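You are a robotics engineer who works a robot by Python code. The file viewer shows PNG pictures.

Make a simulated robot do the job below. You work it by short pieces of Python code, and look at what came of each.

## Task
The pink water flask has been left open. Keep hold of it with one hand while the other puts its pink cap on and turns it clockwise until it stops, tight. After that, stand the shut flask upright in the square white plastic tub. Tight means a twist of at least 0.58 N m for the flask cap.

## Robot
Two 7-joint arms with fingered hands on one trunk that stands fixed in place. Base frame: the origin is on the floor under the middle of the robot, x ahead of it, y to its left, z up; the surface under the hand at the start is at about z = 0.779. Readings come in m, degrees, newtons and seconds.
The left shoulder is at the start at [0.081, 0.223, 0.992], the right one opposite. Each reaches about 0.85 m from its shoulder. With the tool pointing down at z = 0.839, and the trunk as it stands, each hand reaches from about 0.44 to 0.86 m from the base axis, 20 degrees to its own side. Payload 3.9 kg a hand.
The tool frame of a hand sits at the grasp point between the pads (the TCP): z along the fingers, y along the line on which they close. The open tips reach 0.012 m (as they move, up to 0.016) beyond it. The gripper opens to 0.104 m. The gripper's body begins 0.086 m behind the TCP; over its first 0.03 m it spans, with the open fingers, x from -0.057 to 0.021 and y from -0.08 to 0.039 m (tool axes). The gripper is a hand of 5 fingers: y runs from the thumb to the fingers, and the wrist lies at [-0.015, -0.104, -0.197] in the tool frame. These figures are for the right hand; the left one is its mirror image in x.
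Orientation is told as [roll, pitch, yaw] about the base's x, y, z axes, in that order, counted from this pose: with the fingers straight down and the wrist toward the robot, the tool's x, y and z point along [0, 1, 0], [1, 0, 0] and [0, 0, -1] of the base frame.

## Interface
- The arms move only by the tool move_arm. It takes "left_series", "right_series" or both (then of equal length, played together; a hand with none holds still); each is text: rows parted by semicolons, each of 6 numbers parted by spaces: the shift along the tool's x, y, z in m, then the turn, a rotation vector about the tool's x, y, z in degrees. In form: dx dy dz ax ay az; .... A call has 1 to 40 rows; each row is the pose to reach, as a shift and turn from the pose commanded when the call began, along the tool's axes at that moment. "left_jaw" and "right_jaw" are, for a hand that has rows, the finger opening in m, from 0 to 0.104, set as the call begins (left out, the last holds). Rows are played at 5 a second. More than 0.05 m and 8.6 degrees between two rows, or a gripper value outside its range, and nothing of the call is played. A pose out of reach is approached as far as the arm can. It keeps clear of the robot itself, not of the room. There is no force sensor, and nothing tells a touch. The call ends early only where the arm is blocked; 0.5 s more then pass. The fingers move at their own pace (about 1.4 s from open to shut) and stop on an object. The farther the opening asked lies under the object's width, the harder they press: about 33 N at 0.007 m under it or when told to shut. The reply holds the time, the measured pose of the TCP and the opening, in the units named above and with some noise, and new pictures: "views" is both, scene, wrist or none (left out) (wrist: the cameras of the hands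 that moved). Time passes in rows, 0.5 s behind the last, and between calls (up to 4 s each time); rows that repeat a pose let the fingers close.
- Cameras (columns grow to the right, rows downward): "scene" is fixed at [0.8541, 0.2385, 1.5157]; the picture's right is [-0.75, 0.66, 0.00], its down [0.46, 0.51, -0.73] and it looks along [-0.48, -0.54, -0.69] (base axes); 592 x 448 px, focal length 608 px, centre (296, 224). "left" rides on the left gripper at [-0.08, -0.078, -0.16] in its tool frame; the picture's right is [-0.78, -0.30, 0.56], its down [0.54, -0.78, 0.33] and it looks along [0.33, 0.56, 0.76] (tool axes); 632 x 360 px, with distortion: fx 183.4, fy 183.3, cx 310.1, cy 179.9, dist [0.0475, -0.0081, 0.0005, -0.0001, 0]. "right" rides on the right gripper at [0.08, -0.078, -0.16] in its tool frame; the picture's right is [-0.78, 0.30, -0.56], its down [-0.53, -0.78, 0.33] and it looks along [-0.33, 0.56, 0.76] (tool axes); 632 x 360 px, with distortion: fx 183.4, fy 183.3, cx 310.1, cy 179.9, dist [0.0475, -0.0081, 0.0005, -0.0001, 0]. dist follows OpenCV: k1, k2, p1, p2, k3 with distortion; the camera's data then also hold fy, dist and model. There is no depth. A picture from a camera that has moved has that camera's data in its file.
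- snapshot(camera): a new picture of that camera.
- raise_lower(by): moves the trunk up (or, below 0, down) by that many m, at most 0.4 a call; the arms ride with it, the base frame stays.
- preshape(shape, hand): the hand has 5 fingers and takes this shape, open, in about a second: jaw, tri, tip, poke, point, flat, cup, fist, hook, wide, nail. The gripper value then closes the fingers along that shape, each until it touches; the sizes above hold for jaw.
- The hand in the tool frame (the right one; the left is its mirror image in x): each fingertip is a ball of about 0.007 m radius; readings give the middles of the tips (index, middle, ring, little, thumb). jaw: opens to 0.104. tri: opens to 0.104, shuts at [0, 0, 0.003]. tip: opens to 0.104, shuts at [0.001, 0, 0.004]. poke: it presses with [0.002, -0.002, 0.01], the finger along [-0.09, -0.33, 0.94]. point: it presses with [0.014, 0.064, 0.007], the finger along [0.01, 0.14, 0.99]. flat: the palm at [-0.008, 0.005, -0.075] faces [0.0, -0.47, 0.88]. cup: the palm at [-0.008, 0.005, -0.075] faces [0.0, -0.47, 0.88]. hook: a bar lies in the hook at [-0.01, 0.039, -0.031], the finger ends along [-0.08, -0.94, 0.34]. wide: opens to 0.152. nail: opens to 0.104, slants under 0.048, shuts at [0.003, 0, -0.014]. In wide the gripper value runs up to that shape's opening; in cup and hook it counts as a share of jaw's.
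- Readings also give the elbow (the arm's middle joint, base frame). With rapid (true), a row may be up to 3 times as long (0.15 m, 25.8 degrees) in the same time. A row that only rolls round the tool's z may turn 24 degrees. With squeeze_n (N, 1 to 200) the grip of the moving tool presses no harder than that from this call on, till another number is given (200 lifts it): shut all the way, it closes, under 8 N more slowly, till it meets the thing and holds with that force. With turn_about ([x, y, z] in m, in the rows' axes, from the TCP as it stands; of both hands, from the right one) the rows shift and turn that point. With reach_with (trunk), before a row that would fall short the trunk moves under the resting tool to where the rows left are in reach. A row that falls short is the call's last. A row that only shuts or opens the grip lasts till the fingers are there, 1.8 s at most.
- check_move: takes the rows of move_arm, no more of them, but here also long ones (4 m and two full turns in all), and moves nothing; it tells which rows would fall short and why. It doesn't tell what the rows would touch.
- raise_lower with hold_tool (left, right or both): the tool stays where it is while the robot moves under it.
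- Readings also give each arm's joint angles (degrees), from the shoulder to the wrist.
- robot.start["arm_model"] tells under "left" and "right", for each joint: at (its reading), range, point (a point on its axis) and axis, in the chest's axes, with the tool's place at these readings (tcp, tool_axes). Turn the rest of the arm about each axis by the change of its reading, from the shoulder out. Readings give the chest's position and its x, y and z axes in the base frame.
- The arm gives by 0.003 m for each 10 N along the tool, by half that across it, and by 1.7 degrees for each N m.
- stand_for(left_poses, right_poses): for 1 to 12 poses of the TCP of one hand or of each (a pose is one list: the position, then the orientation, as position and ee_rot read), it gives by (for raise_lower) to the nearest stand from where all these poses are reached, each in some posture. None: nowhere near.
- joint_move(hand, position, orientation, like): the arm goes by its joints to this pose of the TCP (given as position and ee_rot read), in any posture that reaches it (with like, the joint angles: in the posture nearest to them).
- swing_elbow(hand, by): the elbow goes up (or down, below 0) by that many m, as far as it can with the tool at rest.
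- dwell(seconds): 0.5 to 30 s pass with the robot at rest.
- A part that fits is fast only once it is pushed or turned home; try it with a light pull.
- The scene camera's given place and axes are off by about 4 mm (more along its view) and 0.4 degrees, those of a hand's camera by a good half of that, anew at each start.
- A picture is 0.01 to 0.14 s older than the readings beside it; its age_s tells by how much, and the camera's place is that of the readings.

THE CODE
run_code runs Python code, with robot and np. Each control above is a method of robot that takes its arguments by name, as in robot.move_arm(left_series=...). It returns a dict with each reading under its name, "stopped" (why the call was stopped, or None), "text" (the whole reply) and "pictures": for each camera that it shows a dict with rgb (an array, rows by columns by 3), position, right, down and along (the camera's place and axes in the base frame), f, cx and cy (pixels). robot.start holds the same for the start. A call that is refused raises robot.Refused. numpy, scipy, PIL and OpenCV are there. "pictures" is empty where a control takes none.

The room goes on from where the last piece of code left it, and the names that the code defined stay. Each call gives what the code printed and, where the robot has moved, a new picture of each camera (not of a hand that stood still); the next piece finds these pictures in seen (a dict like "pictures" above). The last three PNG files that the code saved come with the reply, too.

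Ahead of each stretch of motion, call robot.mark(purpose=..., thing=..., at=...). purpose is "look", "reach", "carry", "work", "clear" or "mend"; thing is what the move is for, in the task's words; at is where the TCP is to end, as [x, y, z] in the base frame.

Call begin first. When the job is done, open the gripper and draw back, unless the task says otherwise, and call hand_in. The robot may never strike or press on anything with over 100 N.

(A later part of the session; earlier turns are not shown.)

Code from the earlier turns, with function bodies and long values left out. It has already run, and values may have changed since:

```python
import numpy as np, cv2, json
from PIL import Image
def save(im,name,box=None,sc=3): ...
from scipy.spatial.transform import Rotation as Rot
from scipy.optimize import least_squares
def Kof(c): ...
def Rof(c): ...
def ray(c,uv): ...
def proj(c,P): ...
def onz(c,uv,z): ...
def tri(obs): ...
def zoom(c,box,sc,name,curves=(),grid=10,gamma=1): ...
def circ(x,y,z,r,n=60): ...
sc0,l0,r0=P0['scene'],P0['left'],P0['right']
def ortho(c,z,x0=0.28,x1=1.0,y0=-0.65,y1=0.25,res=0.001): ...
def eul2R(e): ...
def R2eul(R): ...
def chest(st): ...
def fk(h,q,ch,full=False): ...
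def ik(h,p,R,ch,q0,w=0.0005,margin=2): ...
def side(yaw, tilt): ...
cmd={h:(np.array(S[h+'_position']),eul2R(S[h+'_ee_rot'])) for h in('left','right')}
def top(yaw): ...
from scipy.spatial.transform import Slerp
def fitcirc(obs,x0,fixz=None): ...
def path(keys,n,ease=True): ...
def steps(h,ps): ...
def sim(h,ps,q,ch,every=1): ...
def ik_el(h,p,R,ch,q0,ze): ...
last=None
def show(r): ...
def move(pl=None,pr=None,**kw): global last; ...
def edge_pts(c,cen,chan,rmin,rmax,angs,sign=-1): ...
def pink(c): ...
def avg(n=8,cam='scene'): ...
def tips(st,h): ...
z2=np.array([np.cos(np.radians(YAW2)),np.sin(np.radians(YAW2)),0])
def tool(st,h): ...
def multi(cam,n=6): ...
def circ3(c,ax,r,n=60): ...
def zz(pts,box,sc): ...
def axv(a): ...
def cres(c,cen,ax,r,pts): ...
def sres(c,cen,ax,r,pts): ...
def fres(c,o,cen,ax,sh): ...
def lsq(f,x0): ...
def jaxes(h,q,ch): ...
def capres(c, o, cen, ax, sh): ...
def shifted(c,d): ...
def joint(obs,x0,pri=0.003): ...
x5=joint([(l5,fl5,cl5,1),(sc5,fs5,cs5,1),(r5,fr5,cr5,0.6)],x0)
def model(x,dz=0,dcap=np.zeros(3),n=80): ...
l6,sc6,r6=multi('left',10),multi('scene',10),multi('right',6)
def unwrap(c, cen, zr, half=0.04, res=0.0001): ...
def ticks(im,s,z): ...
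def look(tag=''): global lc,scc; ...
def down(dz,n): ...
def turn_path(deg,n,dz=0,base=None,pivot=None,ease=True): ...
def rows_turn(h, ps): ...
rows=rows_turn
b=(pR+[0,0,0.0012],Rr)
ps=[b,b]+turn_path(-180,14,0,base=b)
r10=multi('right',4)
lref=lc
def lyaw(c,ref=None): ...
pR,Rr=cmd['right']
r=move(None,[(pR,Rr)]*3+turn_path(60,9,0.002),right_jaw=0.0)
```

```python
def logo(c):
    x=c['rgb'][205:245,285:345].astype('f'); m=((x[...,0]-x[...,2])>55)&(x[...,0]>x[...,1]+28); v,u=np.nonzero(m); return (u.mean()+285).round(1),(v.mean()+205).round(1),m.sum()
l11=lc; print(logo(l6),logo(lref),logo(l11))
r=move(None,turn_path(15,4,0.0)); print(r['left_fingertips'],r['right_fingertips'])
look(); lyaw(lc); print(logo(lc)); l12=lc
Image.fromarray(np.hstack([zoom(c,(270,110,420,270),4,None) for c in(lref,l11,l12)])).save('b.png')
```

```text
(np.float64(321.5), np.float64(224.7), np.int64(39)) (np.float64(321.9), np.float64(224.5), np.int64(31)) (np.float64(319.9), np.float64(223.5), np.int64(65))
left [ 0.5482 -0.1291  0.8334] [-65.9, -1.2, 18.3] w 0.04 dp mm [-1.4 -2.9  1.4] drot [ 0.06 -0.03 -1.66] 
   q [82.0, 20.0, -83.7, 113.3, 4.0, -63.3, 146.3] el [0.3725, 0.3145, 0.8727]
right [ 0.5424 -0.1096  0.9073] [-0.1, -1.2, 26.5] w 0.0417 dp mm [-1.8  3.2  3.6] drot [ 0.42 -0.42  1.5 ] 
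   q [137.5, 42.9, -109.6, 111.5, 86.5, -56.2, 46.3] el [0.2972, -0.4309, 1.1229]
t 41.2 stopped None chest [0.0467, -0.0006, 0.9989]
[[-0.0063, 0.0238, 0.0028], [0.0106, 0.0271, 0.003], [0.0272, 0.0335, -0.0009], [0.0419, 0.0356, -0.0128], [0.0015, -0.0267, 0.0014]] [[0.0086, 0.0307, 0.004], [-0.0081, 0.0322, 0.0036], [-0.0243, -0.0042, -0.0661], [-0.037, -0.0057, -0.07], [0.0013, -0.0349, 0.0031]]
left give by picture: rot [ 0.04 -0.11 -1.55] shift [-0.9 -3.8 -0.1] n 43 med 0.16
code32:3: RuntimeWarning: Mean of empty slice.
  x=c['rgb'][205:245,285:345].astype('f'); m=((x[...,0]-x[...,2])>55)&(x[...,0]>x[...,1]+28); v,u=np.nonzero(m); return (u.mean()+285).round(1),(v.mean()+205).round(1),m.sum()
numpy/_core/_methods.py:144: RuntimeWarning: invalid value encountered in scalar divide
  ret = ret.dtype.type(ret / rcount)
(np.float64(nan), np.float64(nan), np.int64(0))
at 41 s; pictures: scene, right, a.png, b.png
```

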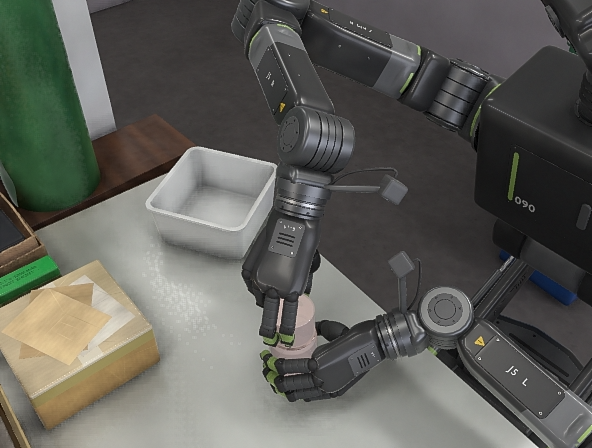

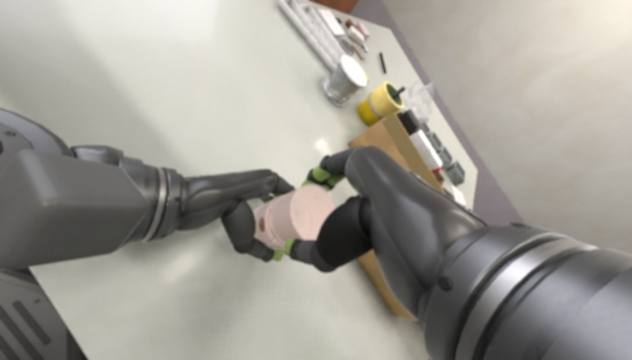

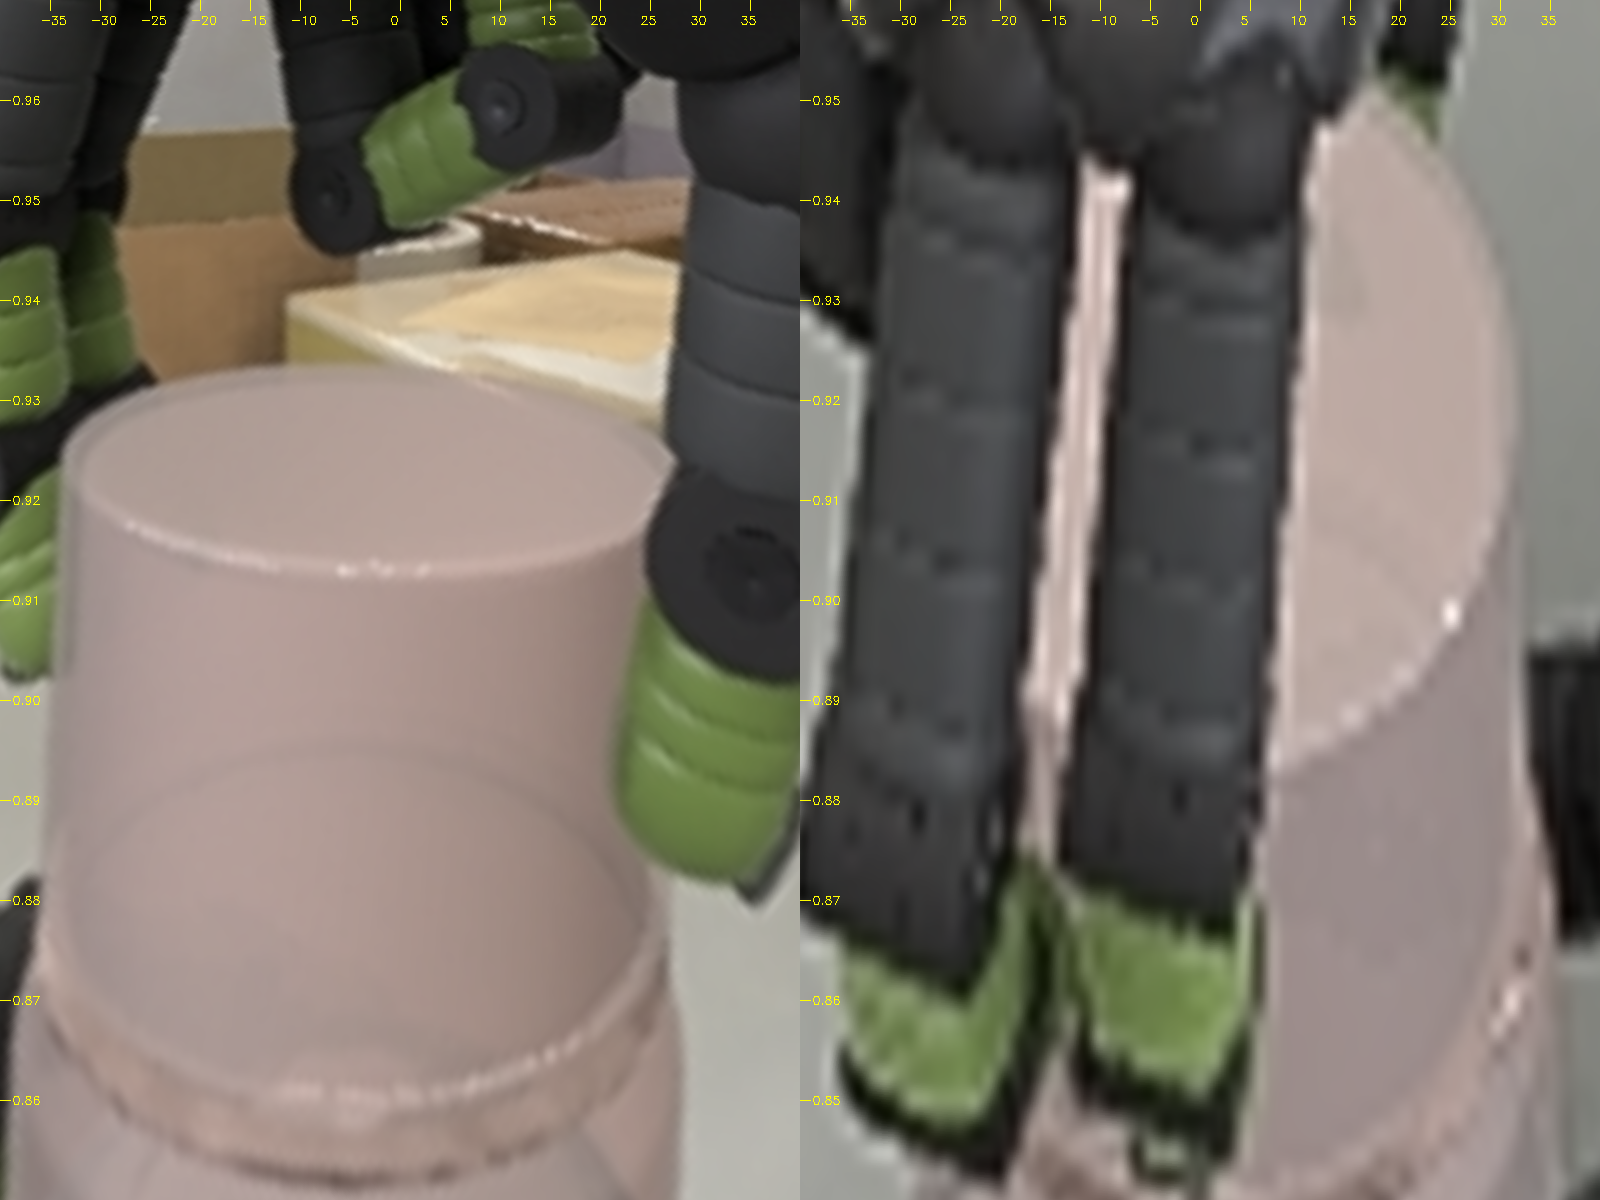

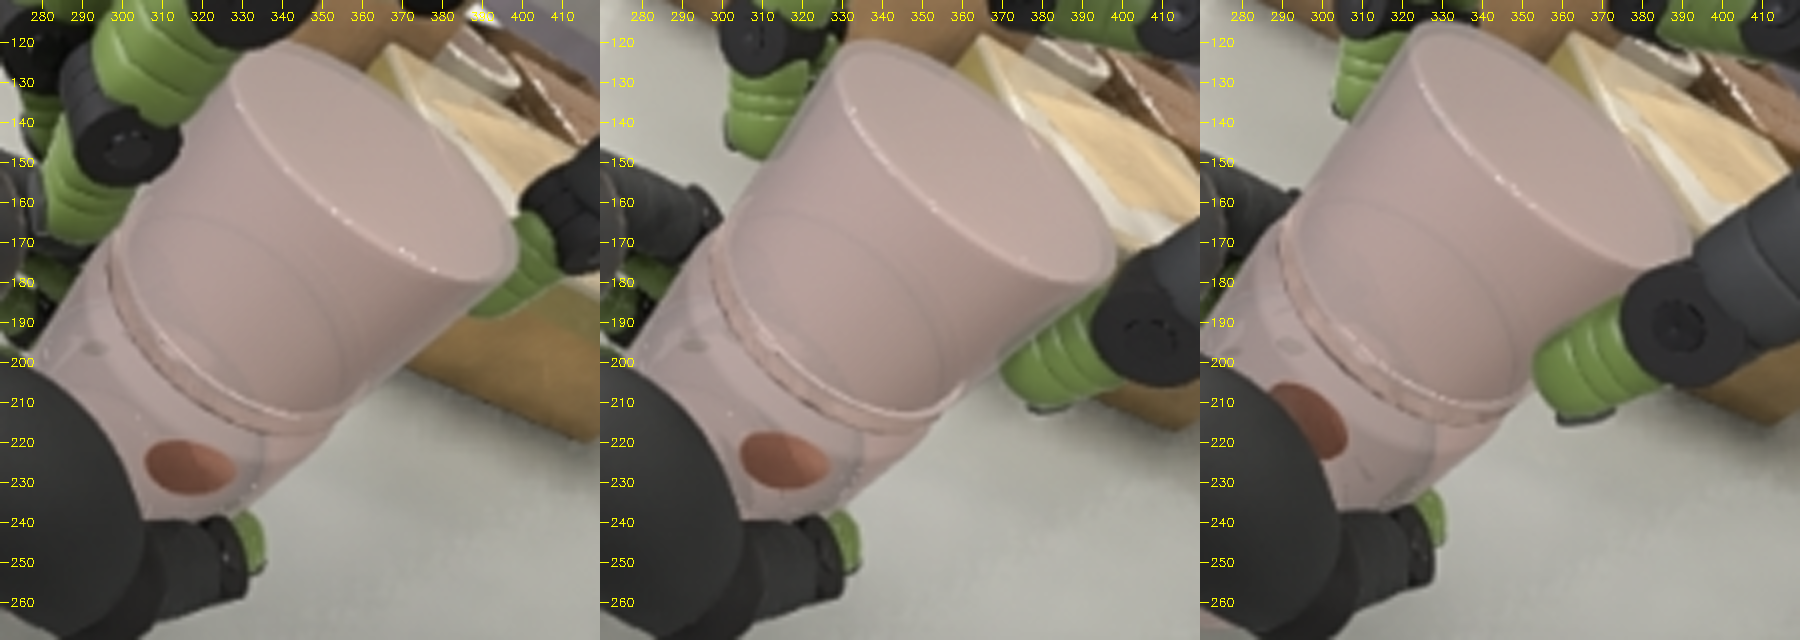

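```python
r12=multi('right',6); st12=last
pL,RL=cmd['left']
pend=pL-0.105*z2+np.array([0.01,0,0.045])
pl=[(pL,RL)]*3+path([(0,pL,RL),(0.5,pL-0.055*z2+[0.002,0,0.012],RL),(1,pend,RL)],8)
sim('left',pl,last['left_joint angles'],chest(last),100)
robot.mark(purpose='clear',thing='pink water flask',at=pend.round(3).tolist())
r=move(pl,None,left_jaw=0.1); st13=r; print(r['right_fingertips'])
r13,l13,sc13=multi('right',6),multi('left',6),multi('scene',6)
def give(ref,c,piv,mask):
    g0=cv2.cvtColor(ref['rgb'],cv2.COLOR_RGB2GRAY); g1=cv2.cvtColor(c['rgb'],cv2.COLOR_RGB2GRAY)
    p0=cv2.goodFeaturesToTrack(g0,150,0.01,5,mask=mask)
    p1,ok,_=cv2.calcOpticalFlowPyrLK(g0,g1,p0,None,winSize=(15,15),maxLevel=2)
    pb,ok2,_=cv2.calcOpticalFlowPyrLK(g1,g0,p1,None,winSize=(15,15),maxLevel=2)
    k=(ok[:,0]==1)&(np.linalg.norm(pb-p0,axis=2)[:,0]<0.3); p0=p0[k,0];p1=p1[k,0]
    P=[]
    for u in p0:
        v=ray(ref,u); d=(0.815-ref['position'][2])/v[2] if v[2]<-0.1 else 1.5
        P.append(ref['position']+v*min(d,1.5))
    P=np.array(P)
    def f(v):
        Q=Rot.from_rotvec(np.radians(v[:3])).as_matrix(); cc=dict(ref)
        cc['position']=piv+Q@(ref['position']-piv)+v[3:]*1e-3
        for a in('right','down','along'): cc[a]=Q@ref[a]
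        return np.r_[(proj(cc,P)-p1).ravel(),v[3:]*0.1]
    s=least_squares(f,np.zeros(6),loss='cauchy',f_scale=0.3)
    print('rot',s.x[:3].round(2),'shift',s.x[3:].round(1),'n',len(P),'med',np.median(abs(s.fun)).round(2))
m=np.zeros((360,632),np.uint8); m[3:140,270:500]=255; m[140:200,440:500]=255; m[280:330,360:405]=255
give(r12,r13,tool(st12,'right')[0],m)
```

```text
0 [ 0.55  -0.126  0.832] [ 81.  19. -84. 113.   3. -65. 147.] 0.0 0.0 elbow [0.375 0.314 0.867]
10 [ 0.524 -0.028  0.877] [ 85.  38. -80. 130.  12. -64. 145.] 0.0 0.0 elbow [0.339 0.411 0.903]
left [ 0.5227 -0.0269  0.8789] [-66.1, -0.9, 19.8] w 0.0965 dp mm [-1.   0.6  1.9] drot [-0.23  0.19 -0.16] 
   q [85.0, 38.5, -79.8, 130.3, 12.0, -64.0, 145.1] el [0.3341, 0.4119, 0.909]
right [ 0.5447 -0.1107  0.9085] [-0.1, -1.2, 24.9] w 0.0415 dp mm [0.5 2.1 4.8] drot [ 0.42 -0.43 -0.1 ] 
   q [137.3, 42.6, -110.0, 111.3, 85.6, -56.5, 48.1] el [0.2981, -0.4276, 1.1239]
t 45.6 stopped None chest [0.0443, -0.0006, 1.0017]
[[0.0086, 0.0307, 0.004], [-0.0078, 0.0329, 0.0041], [-0.0243, -0.0042, -0.0661], [-0.037, -0.0057, -0.07], [-0.0015, -0.0354, 0.0031]]
rot [-0.07  0.   -1.51] shift [ 2.4 -1.9 -0.6] n 108 med 0.11
at 46 s; pictures: scene, left
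```

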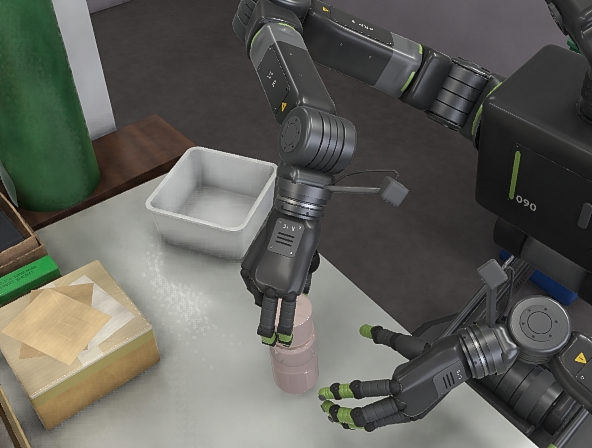

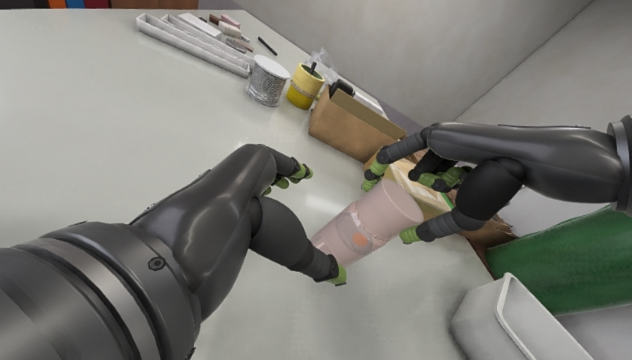

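```python
cen=np.array([0.543,-0.111,0.9])
a,s,z,u=unwrap(l13,cen,(0.76,0.95),half=0.05,res=0.0002); print(u)
b,s,z,u=unwrap(shifted(sc13,x5[14:17]),cen,(0.73,0.92),half=0.05,res=0.0002); print(u)
n=min(len(a),len(b)); im=np.hstack([a[:n],b[:n]]).copy()
for x0 in(0,500):
    for xx in(90,410): cv2.line(im,(x0+xx,0),(x0+xx,n),(255,255,0),1)
Image.fromarray(im).save('a.png')
Image.fromarray(np.hstack([ortho(r0,.868,.28,.62,-.6,-.26,.0005),ortho(shifted(sc13,np.array([-0.003,0.006,0])),.868,.28,.62,-.6,-.26,.0005)])).save('b.png')
```

```text
[-0.77115314 -0.63664969  0.        ]
[-0.75713628  0.65325696  0.        ]
at 46 s; pictures: a.png, b.png
```

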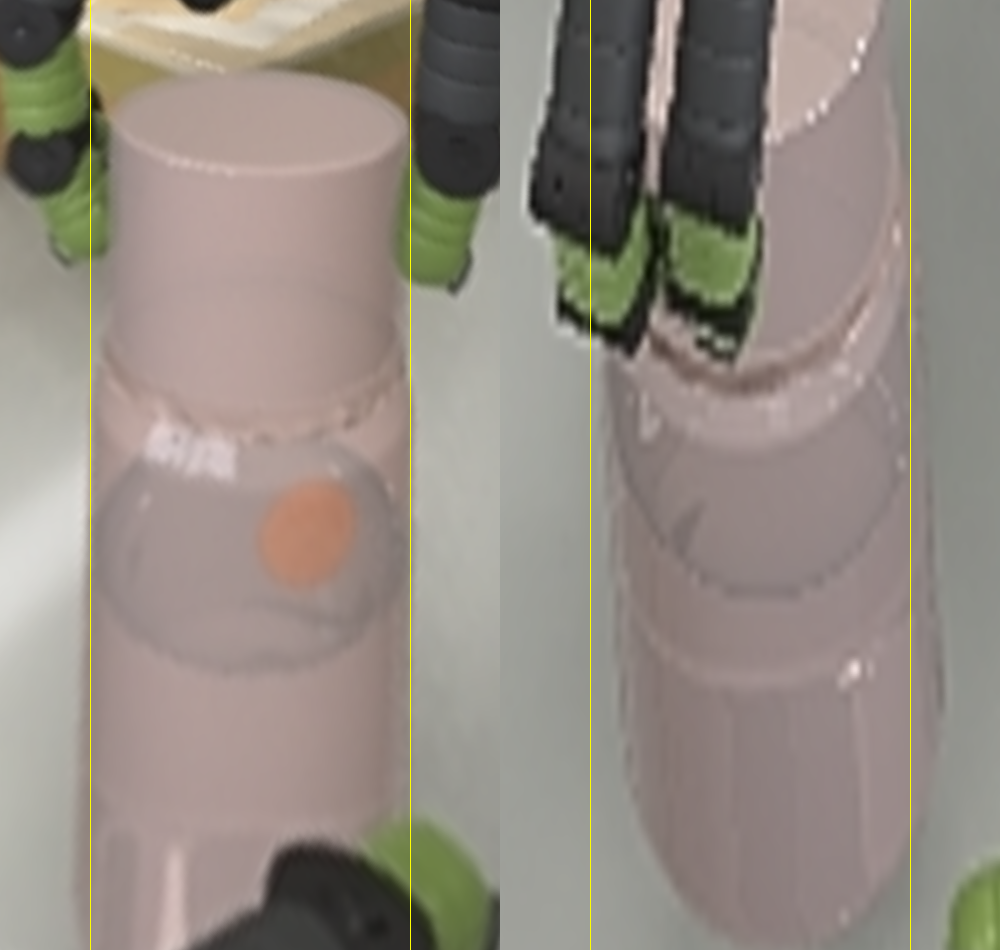

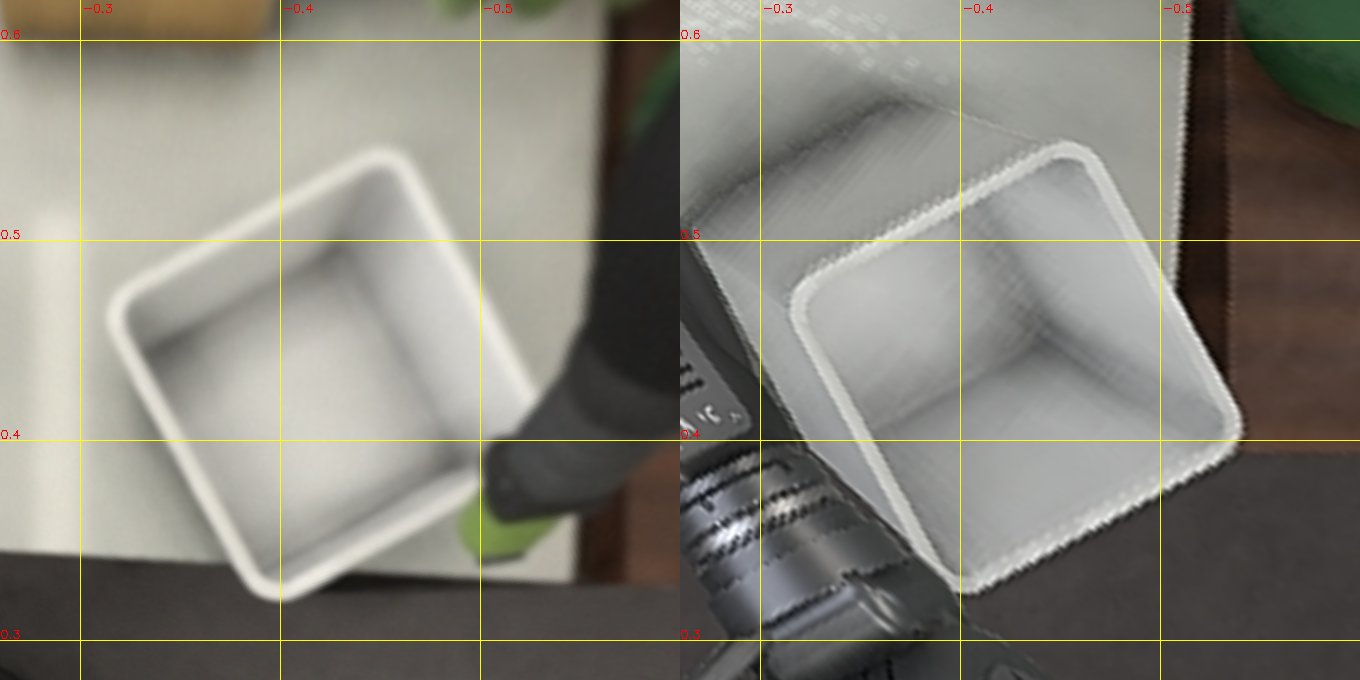

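```python
pR,Rr=cmd['right']
fa=axv(np.radians([1.1,-3.8])); Rfix=Rot.align_vectors([[0,0,1]],[fa])[0].as_matrix()
Rend=Rot.from_euler('z',-10,degrees=True).as_matrix()@Rfix@Rr
T=np.array([0.436,-0.427])
sl=Slerp([0,1],Rot.from_matrix([Rr,Rend])); RR=lambda t:sl(min(t,1)).as_matrix()
keys=[(0,pR,Rr),(0.12,pR+[-0.002,-0.005,0.04],RR(.15)),(0.3,(0.522,-0.175,1.003),RR(.45)),(0.5,(0.48,-0.29,1.026),RR(.8)),(0.7,(0.445,-0.398,1.02),RR(1)),(0.84,(T[0]+.001,T[1]+.002,0.985),Rend),(1,(T[0],T[1],0.935),Rend)]
ps=path(keys,26); print(steps('right',ps))
sim('right',ps,last['right_joint angles'],chest(last),2)
c=robot.check_move(right_series=rows('right',ps)); print(c['text'][:150])
if 'every row is in reach' in c['text']:
    robot.mark(purpose='carry',thing='shut pink water flask into the square white plastic tub',at=[0.436,-0.427,0.912])
    r=move(None,ps); st14=r; print(r['right_fingertips'])
    sc14,r14,l14=multi('scene',6),multi('right',4),multi('left',4)
    zoom(sc14,(130,70,300,270),5,'a.png'); zoom(r14,(180,130,400,330),5,'b.png')
```

```text
[0.032 0.904]
0 [ 0.544 -0.113  0.911] [ 137.   43. -110.  111.   86.  -57.   47.] 0.0 0.0 elbow [ 0.298 -0.429  1.125]
2 [ 0.544 -0.114  0.929] [ 139.   42. -109.  110.   89.  -59.   46.] 0.0 0.0 elbow [ 0.295 -0.428  1.133]
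4 [ 0.541 -0.122  0.952] [ 141.   43. -108.  108.   92.  -62.   45.] 0.0 0.0 elbow [ 0.287 -0.431  1.141]
6 [ 0.533 -0.143  0.981] [ 145.   46. -107.  108.   95.  -66.   42.] 0.0 0.0 elbow [ 0.271 -0.442  1.146]
8 [ 0.52  -0.18   1.006] [ 148.   51. -106.  108.   98.  -70.   38.] 0.0 0.0 elbow [ 0.246 -0.462  1.144]
10 [ 0.501 -0.231  1.02 ] [ 152.   58. -106.  110.   99.  -75.   33.] 0.0 0.0 elbow [ 0.214 -0.489  1.129]
12 [ 0.48  -0.29   1.026] [ 155.   67. -105.  111.  100.  -80.   27.] 0.0 0.0 elbow [ 0.179 -0.515  1.103]
14 [ 0.46  -0.348  1.028] [ 157.   75. -105.  110.  100.  -85.   19.] 0.0 0.0 elbow [ 0.149 -0.533  1.073]
16 [ 0.446 -0.394  1.022] [ 158.   81. -105.  108.   98.  -88.   13.] 0.0 0.0 elbow [ 0.127 -0.542  1.047]
18 [ 0.439 -0.417  1.003] [ 158.   85. -105.  109.   97.  -88.    9.] 0.0 0.0 elbow [ 0.113 -0.547  1.027]
20 [ 0.437 -0.426  0.98 ] [ 157.   89. -106.  111.   95.  -87.    7.] 0.0 0.0 elbow [ 0.102 -0.549  1.011]
22 [ 0.436 -0.428  0.959] [ 155.   91. -108.  113.   94.  -84.    7.] 0.0 0.0 elbow [ 0.094 -0.55   0.999]
24 [ 0.436 -0.427  0.942] [ 154.   93. -109.  115.   92.  -82.    7.] 0.0 0.0 elbow [ 0.088 -0.55   0.992]
25 [ 0.436 -0.427  0.935] [ 154.   93. -110.  115.   92.  -82.    7.] 0.0 0.0 elbow [ 0.086 -0.55   0.989]
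every row is in reach
right fingertips at the last pose, as now bent (base frame): [[0.463, -0.41, 0.932], [0.468, -0.426, 0.933], [0.436, -0.447, 1.0
left [ 0.5216 -0.0283  0.88  ] [-65.8, -1.1, 19.8] w 0.0965 dp mm [-2.1 -0.8  3. ] drot [ 0.12  0.1  -0.16] 
   q [85.2, 38.6, -79.7, 130.3, 12.1, -64.0, 145.1] el [0.3389, 0.4125, 0.9056]
right [ 0.4339 -0.4258  0.9369] [-4.1, 0.0, 15.0] w 0.0413 dp mm [-2.1  1.2  1.9] drot [ 0.09  0.05 -0.02] 
   q [139.5, 93.0, -94.7, 115.9, 92.5, -81.8, 7.9] el [0.0842, -0.5511, 0.9907]
t 51.3 stopped None chest [0.0448, -0.0023, 0.9988]
[[0.0098, 0.0295, 0.004], [-0.0078, 0.0329, 0.0041], [-0.0243, -0.0042, -0.0661], [-0.037, -0.0057, -0.07], [0.0004, -0.0355, 0.0034]]
at 51 s; pictures: scene, right, a.png, b.png
```

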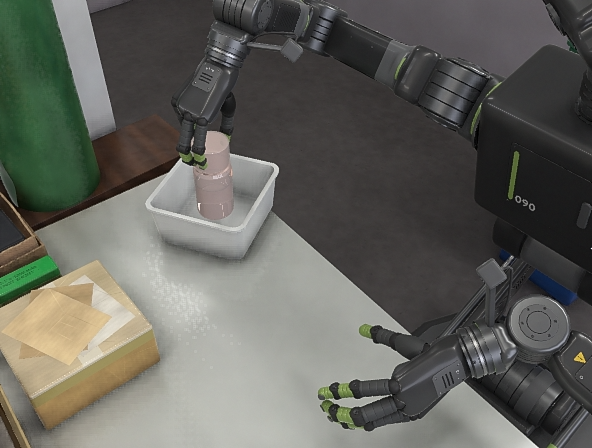

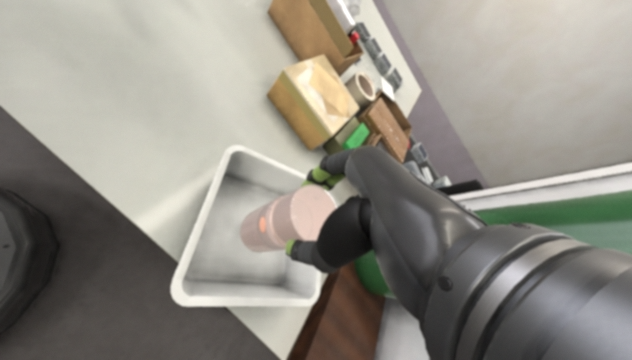

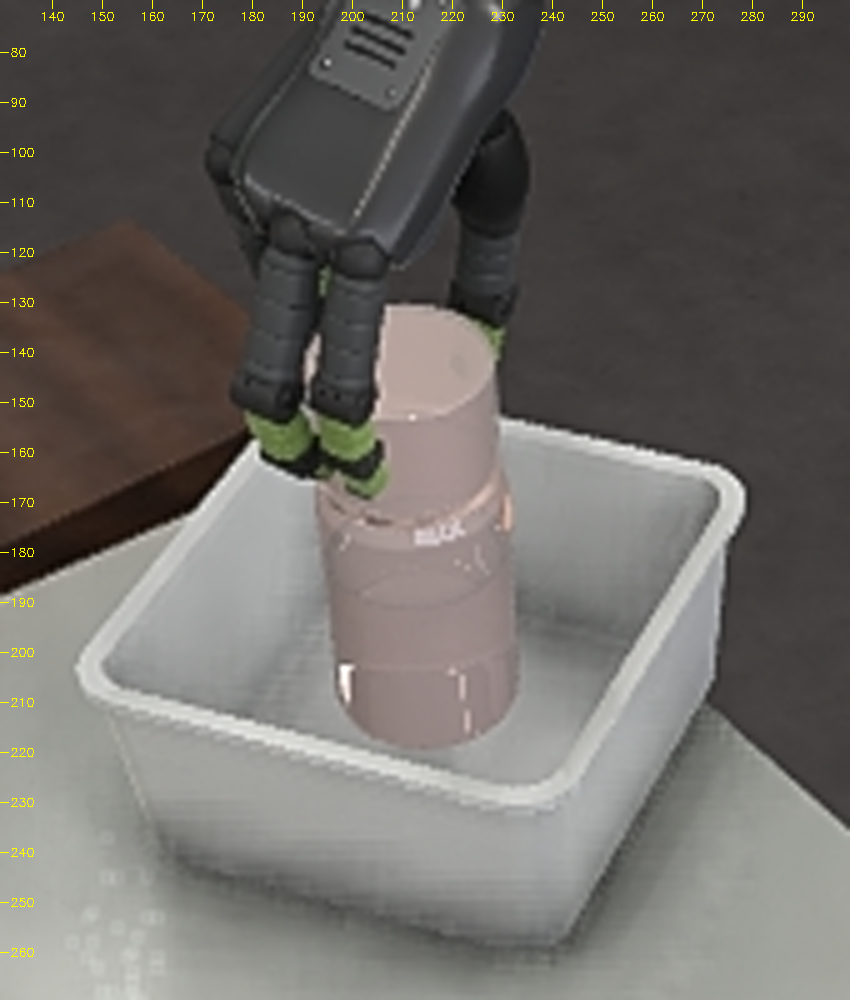

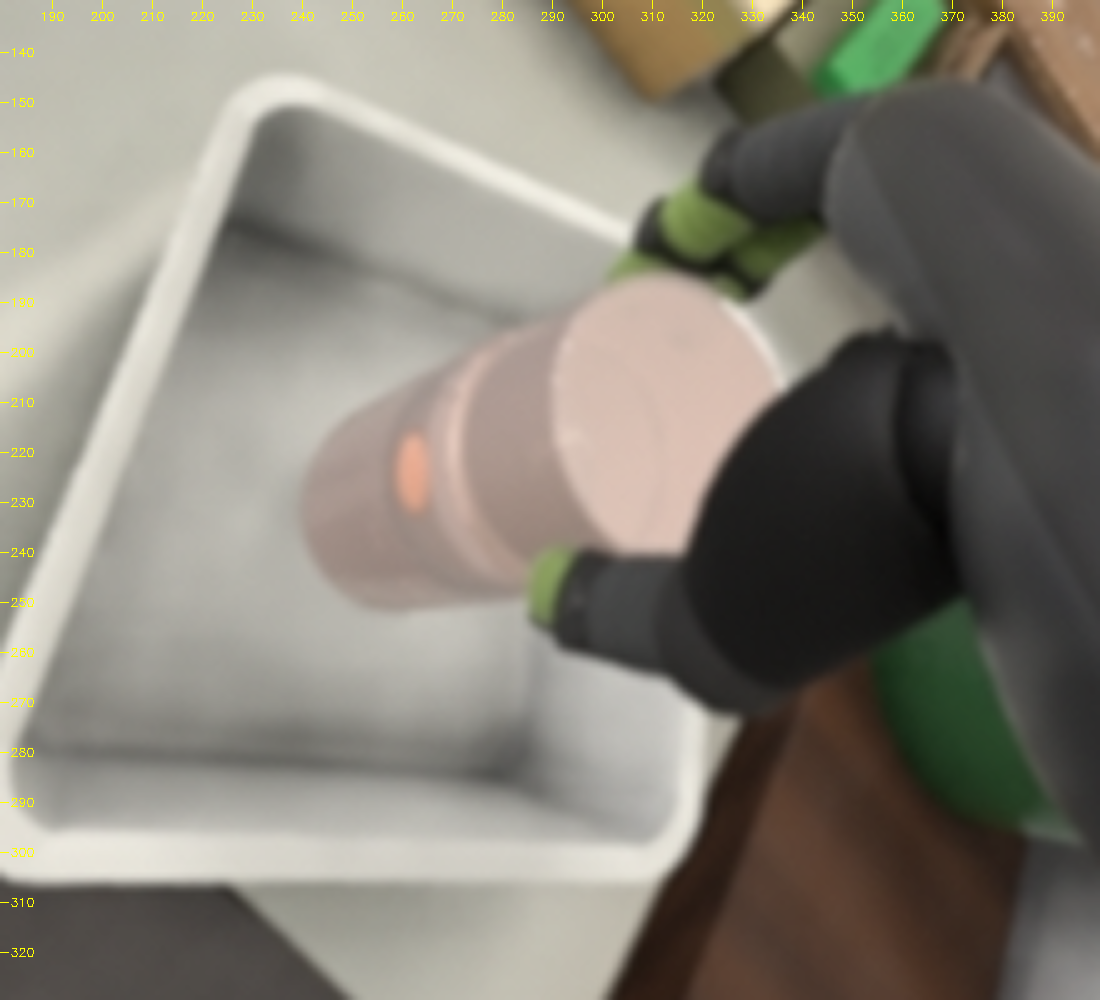

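```python
ps_=np.array(st14['right_position'])
scs=shifted(sc14,np.array([-0.003,0.006,0]))
B=(130,70)
bodyS=zz([(316,510),(325,600),(334,690),(513,540),(517,610),(519,680)],B,5)
bodyR=zz([(350,413),(420,376),(455,359),(420,611),(470,605),(510,598)],(180,130),5)
botR=zz([(301,505),(312,555),(345,595),(390,612),(310,460)],(180,130),5)
x,e=lsq(lambda v:sres(shifted(sc14,np.array([v[4],v[5],0])),np.r_[v[:2],0.9],axv(v[2:4]),0.0318,bodyS)+sres(r14,np.r_[v[:2],0.9],axv(v[2:4]),0.0318,bodyR)+[(v[0]-ps_[0])*200,(v[1]-ps_[1])*200,(v[4]+.003)*100,(v[5]-.006)*100],[.434,-.427,0,0,-.003,.006])
print(x.round(4),np.degrees(x[2:4]).round(1),e)
a,s,z,u=unwrap(scs,[0.434,-0.427,0.9],(0.77,0.97),half=0.05,res=0.0002); a=a.copy()
for xx in(90,410): cv2.line(a,(xx,0),(xx,len(a)),(255,255,0),1)
Image.fromarray(a).save('a.png')
if np.linalg.norm(np.degrees(x[2:4]))<3.5:
    pR,Rr=cmd['right']
    r=move(None,path([(0,pR,Rr),(1,pR+[0,0,-0.0285],Rr)],7)); st15=r
```

```text
[ 0.4347 -0.4274 -0.0156  0.04   -0.0031  0.0078] [-0.9  2.3] 0.3012978252954477
left [ 0.5212 -0.0279  0.8804] [-65.9, -1.1, 19.8] w 0.0965 dp mm [-2.5 -0.4  3.4] drot [ 0.03  0.07 -0.16] 
   q [85.1, 38.6, -79.7, 130.3, 12.1, -64.0, 145.1] el [0.3389, 0.4125, 0.9056]
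right [ 0.4355 -0.4266  0.9135] [-4.1, -0.2, 14.9] w 0.0413 dp mm [-0.5  0.4  7. ] drot [ 0.15 -0.14 -0.12] 
   q [136.5, 95.1, -96.3, 117.8, 90.4, -77.6, 7.7] el [0.0736, -0.5503, 0.9849]
t 53.0 stopped None chest [0.0429, -0.001, 1.002]
at 53 s; pictures: scene, right, a.png
```

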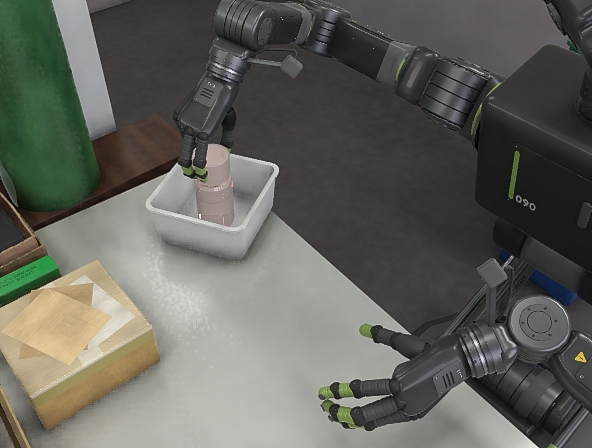

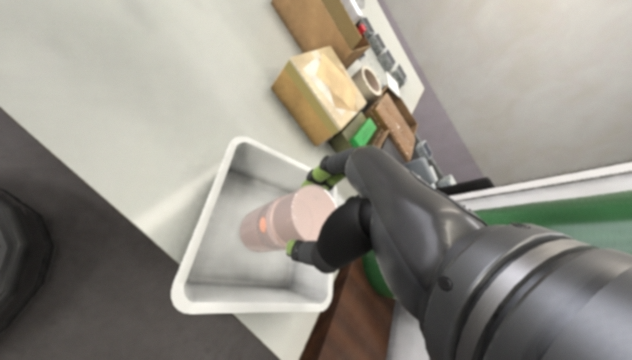

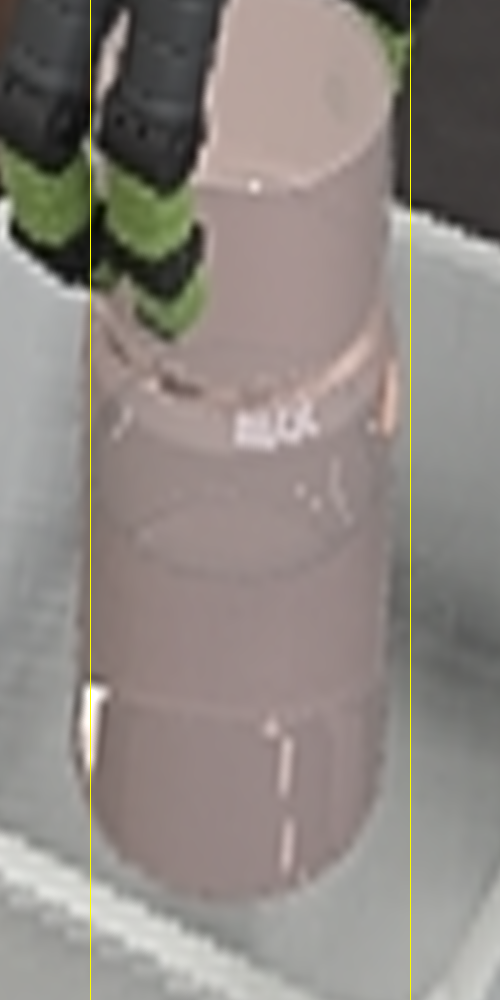

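```python
pR,Rr=cmd['right']
b=pR+[0,0,0.004]
pend=np.array([0.415,-0.425,1.03])
ps=[(b,Rr)]*3+path([(0,b,Rr),(0.5,b+[-0.002,0,0.06],Rr),(1,pend,Rr)],8)
robot.mark(purpose='clear',thing='shut pink water flask in the tub',at=pend.tolist())
r=move(None,ps,right_jaw=0.1)
scF,rF,lF=multi('scene',6),multi('right',4),multi('left',4)
a,s,z,u=unwrap(shifted(scF,np.array([-0.003,0.006,0])),[0.434,-0.43,0.9],(0.75,0.95),half=0.05,res=0.0002); a=a.copy()
for xx in(90,410): cv2.line(a,(xx,0),(xx,len(a)),(255,255,0),1)
Image.fromarray(np.hstack([a,zoom(scF,(130,70,300,270),5,None)])).save('a.png')
Image.fromarray(np.hstack([cv2.resize(sc0['rgb'],None,fx=1.3,fy=1.3),cv2.resize(scF['rgb'],None,fx=1.3,fy=1.3)])).save('b.png')
zoom(lF,(380,230,620,360),5,'c.png')
```

```text
left [ 0.5216 -0.0282  0.8799] [-65.8, -1.1, 19.8] w 0.0965 dp mm [-2.1 -0.7  2.9] drot [ 0.12  0.1  -0.16] 
   q [85.1, 38.6, -79.7, 130.3, 12.1, -64.0, 145.1] el [0.3389, 0.4125, 0.9056]
right [ 0.4149 -0.4248  1.0319] [-4.1, 0.0, 14.8] w 0.096 dp mm [-0.1  0.2  1.9] drot [ 0.09  0.05 -0.22] 
   q [143.4, 85.7, -82.3, 108.1, 98.5, -96.9, 9.0] el [0.1176, -0.5477, 1.0241]
t 55.7 stopped None chest [0.0435, -0.0013, 1.001]
at 56 s; pictures: scene, right, a.png, b.png, c.png
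```

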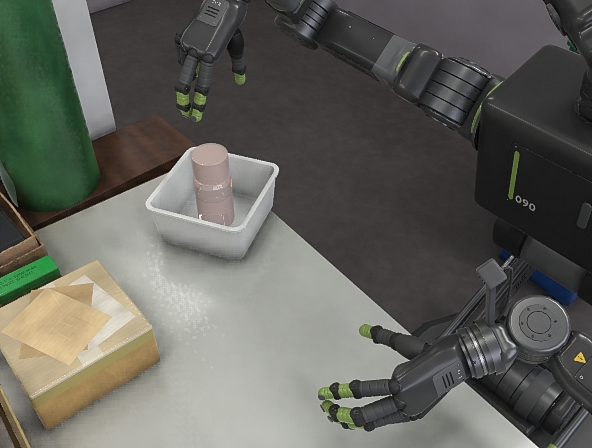

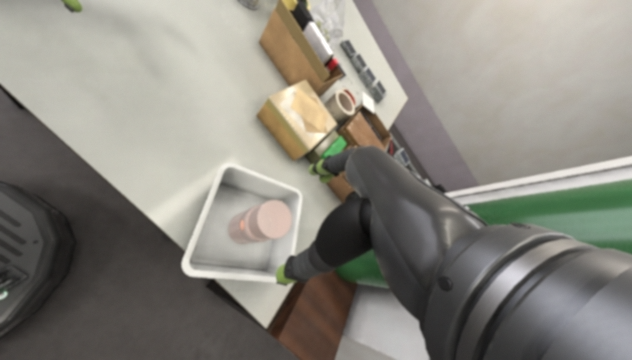

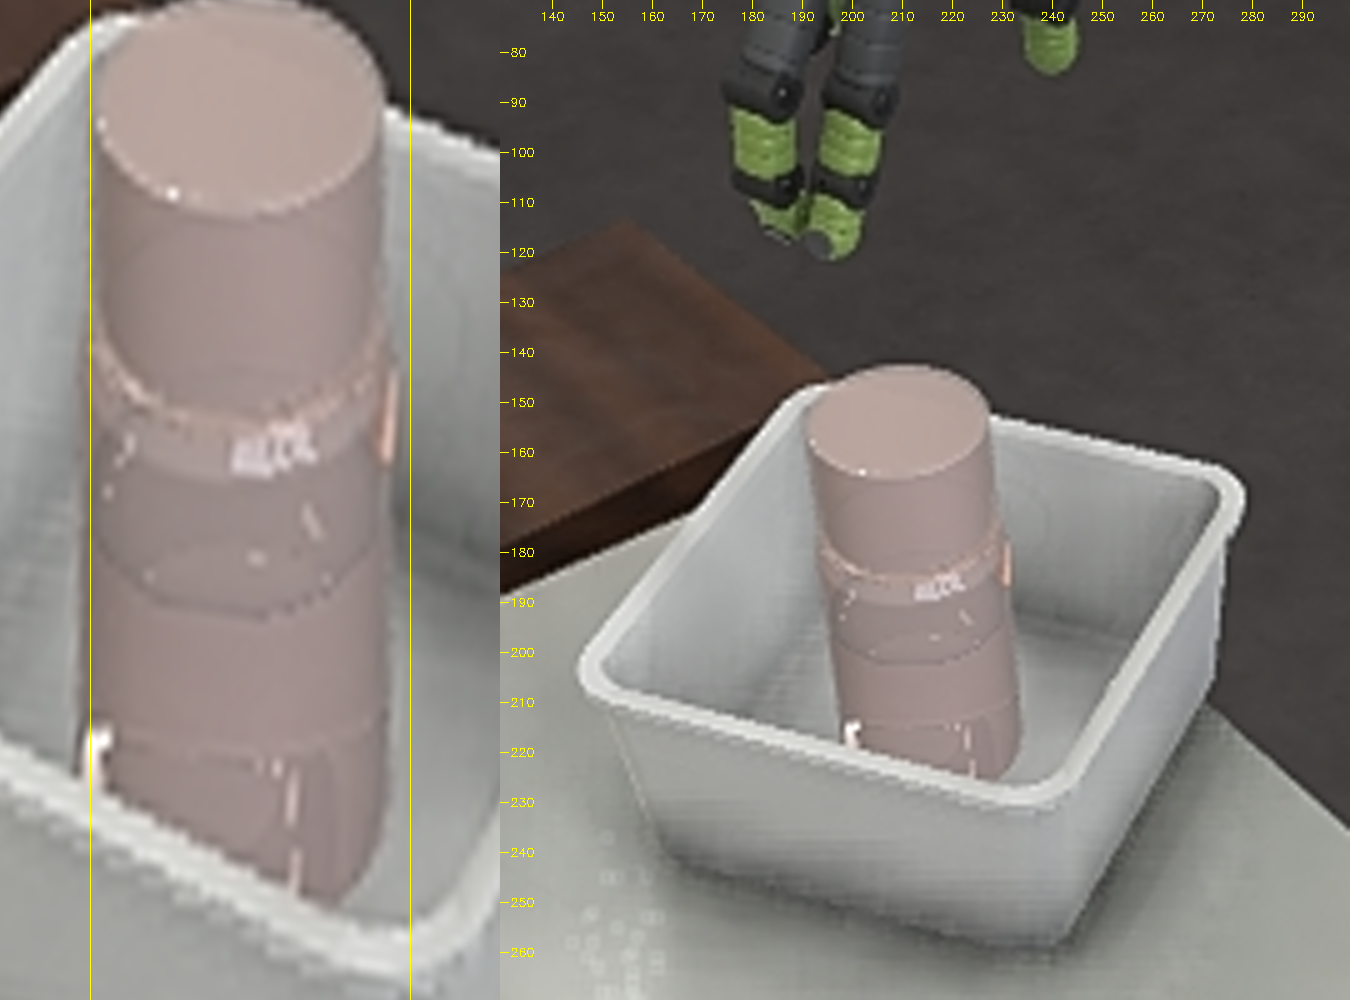

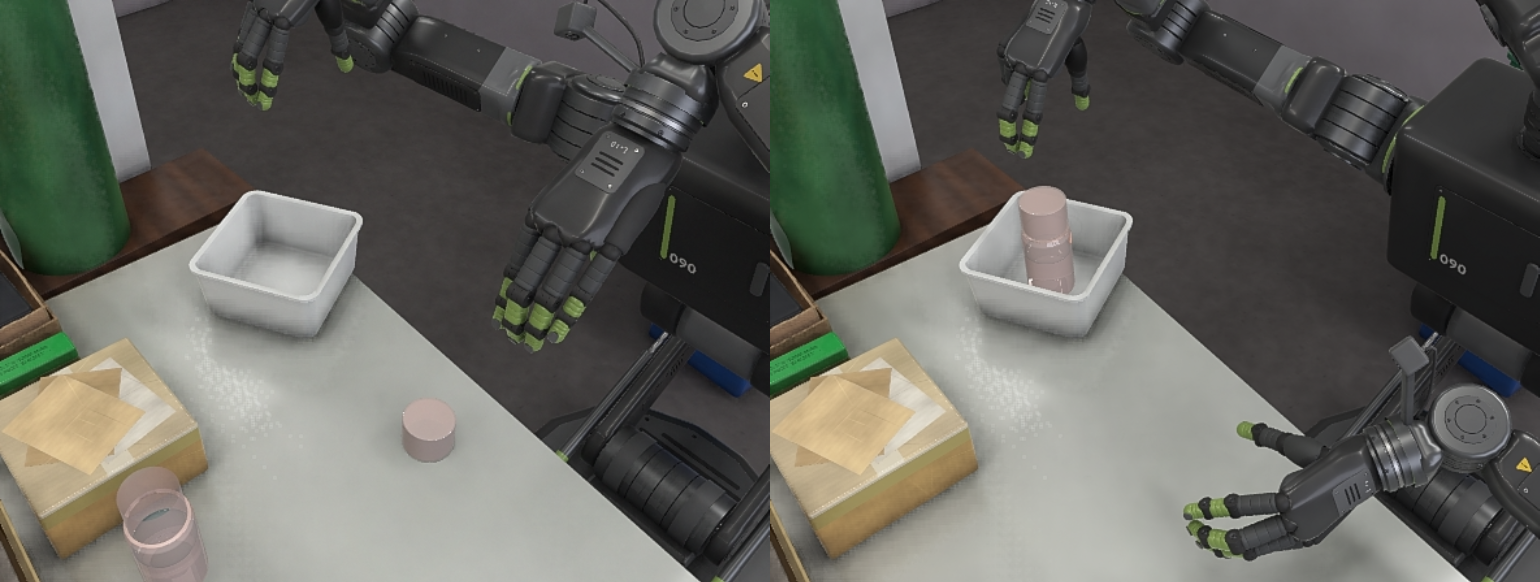

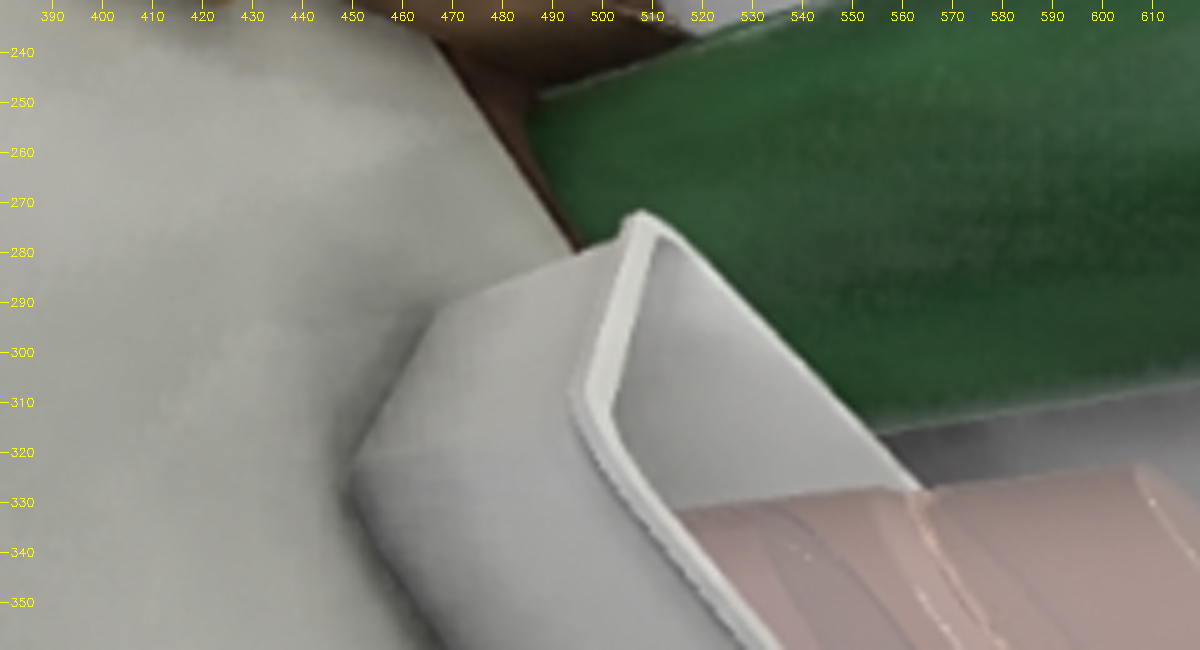

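Request:
hand_in()

```text
Handed in.
```

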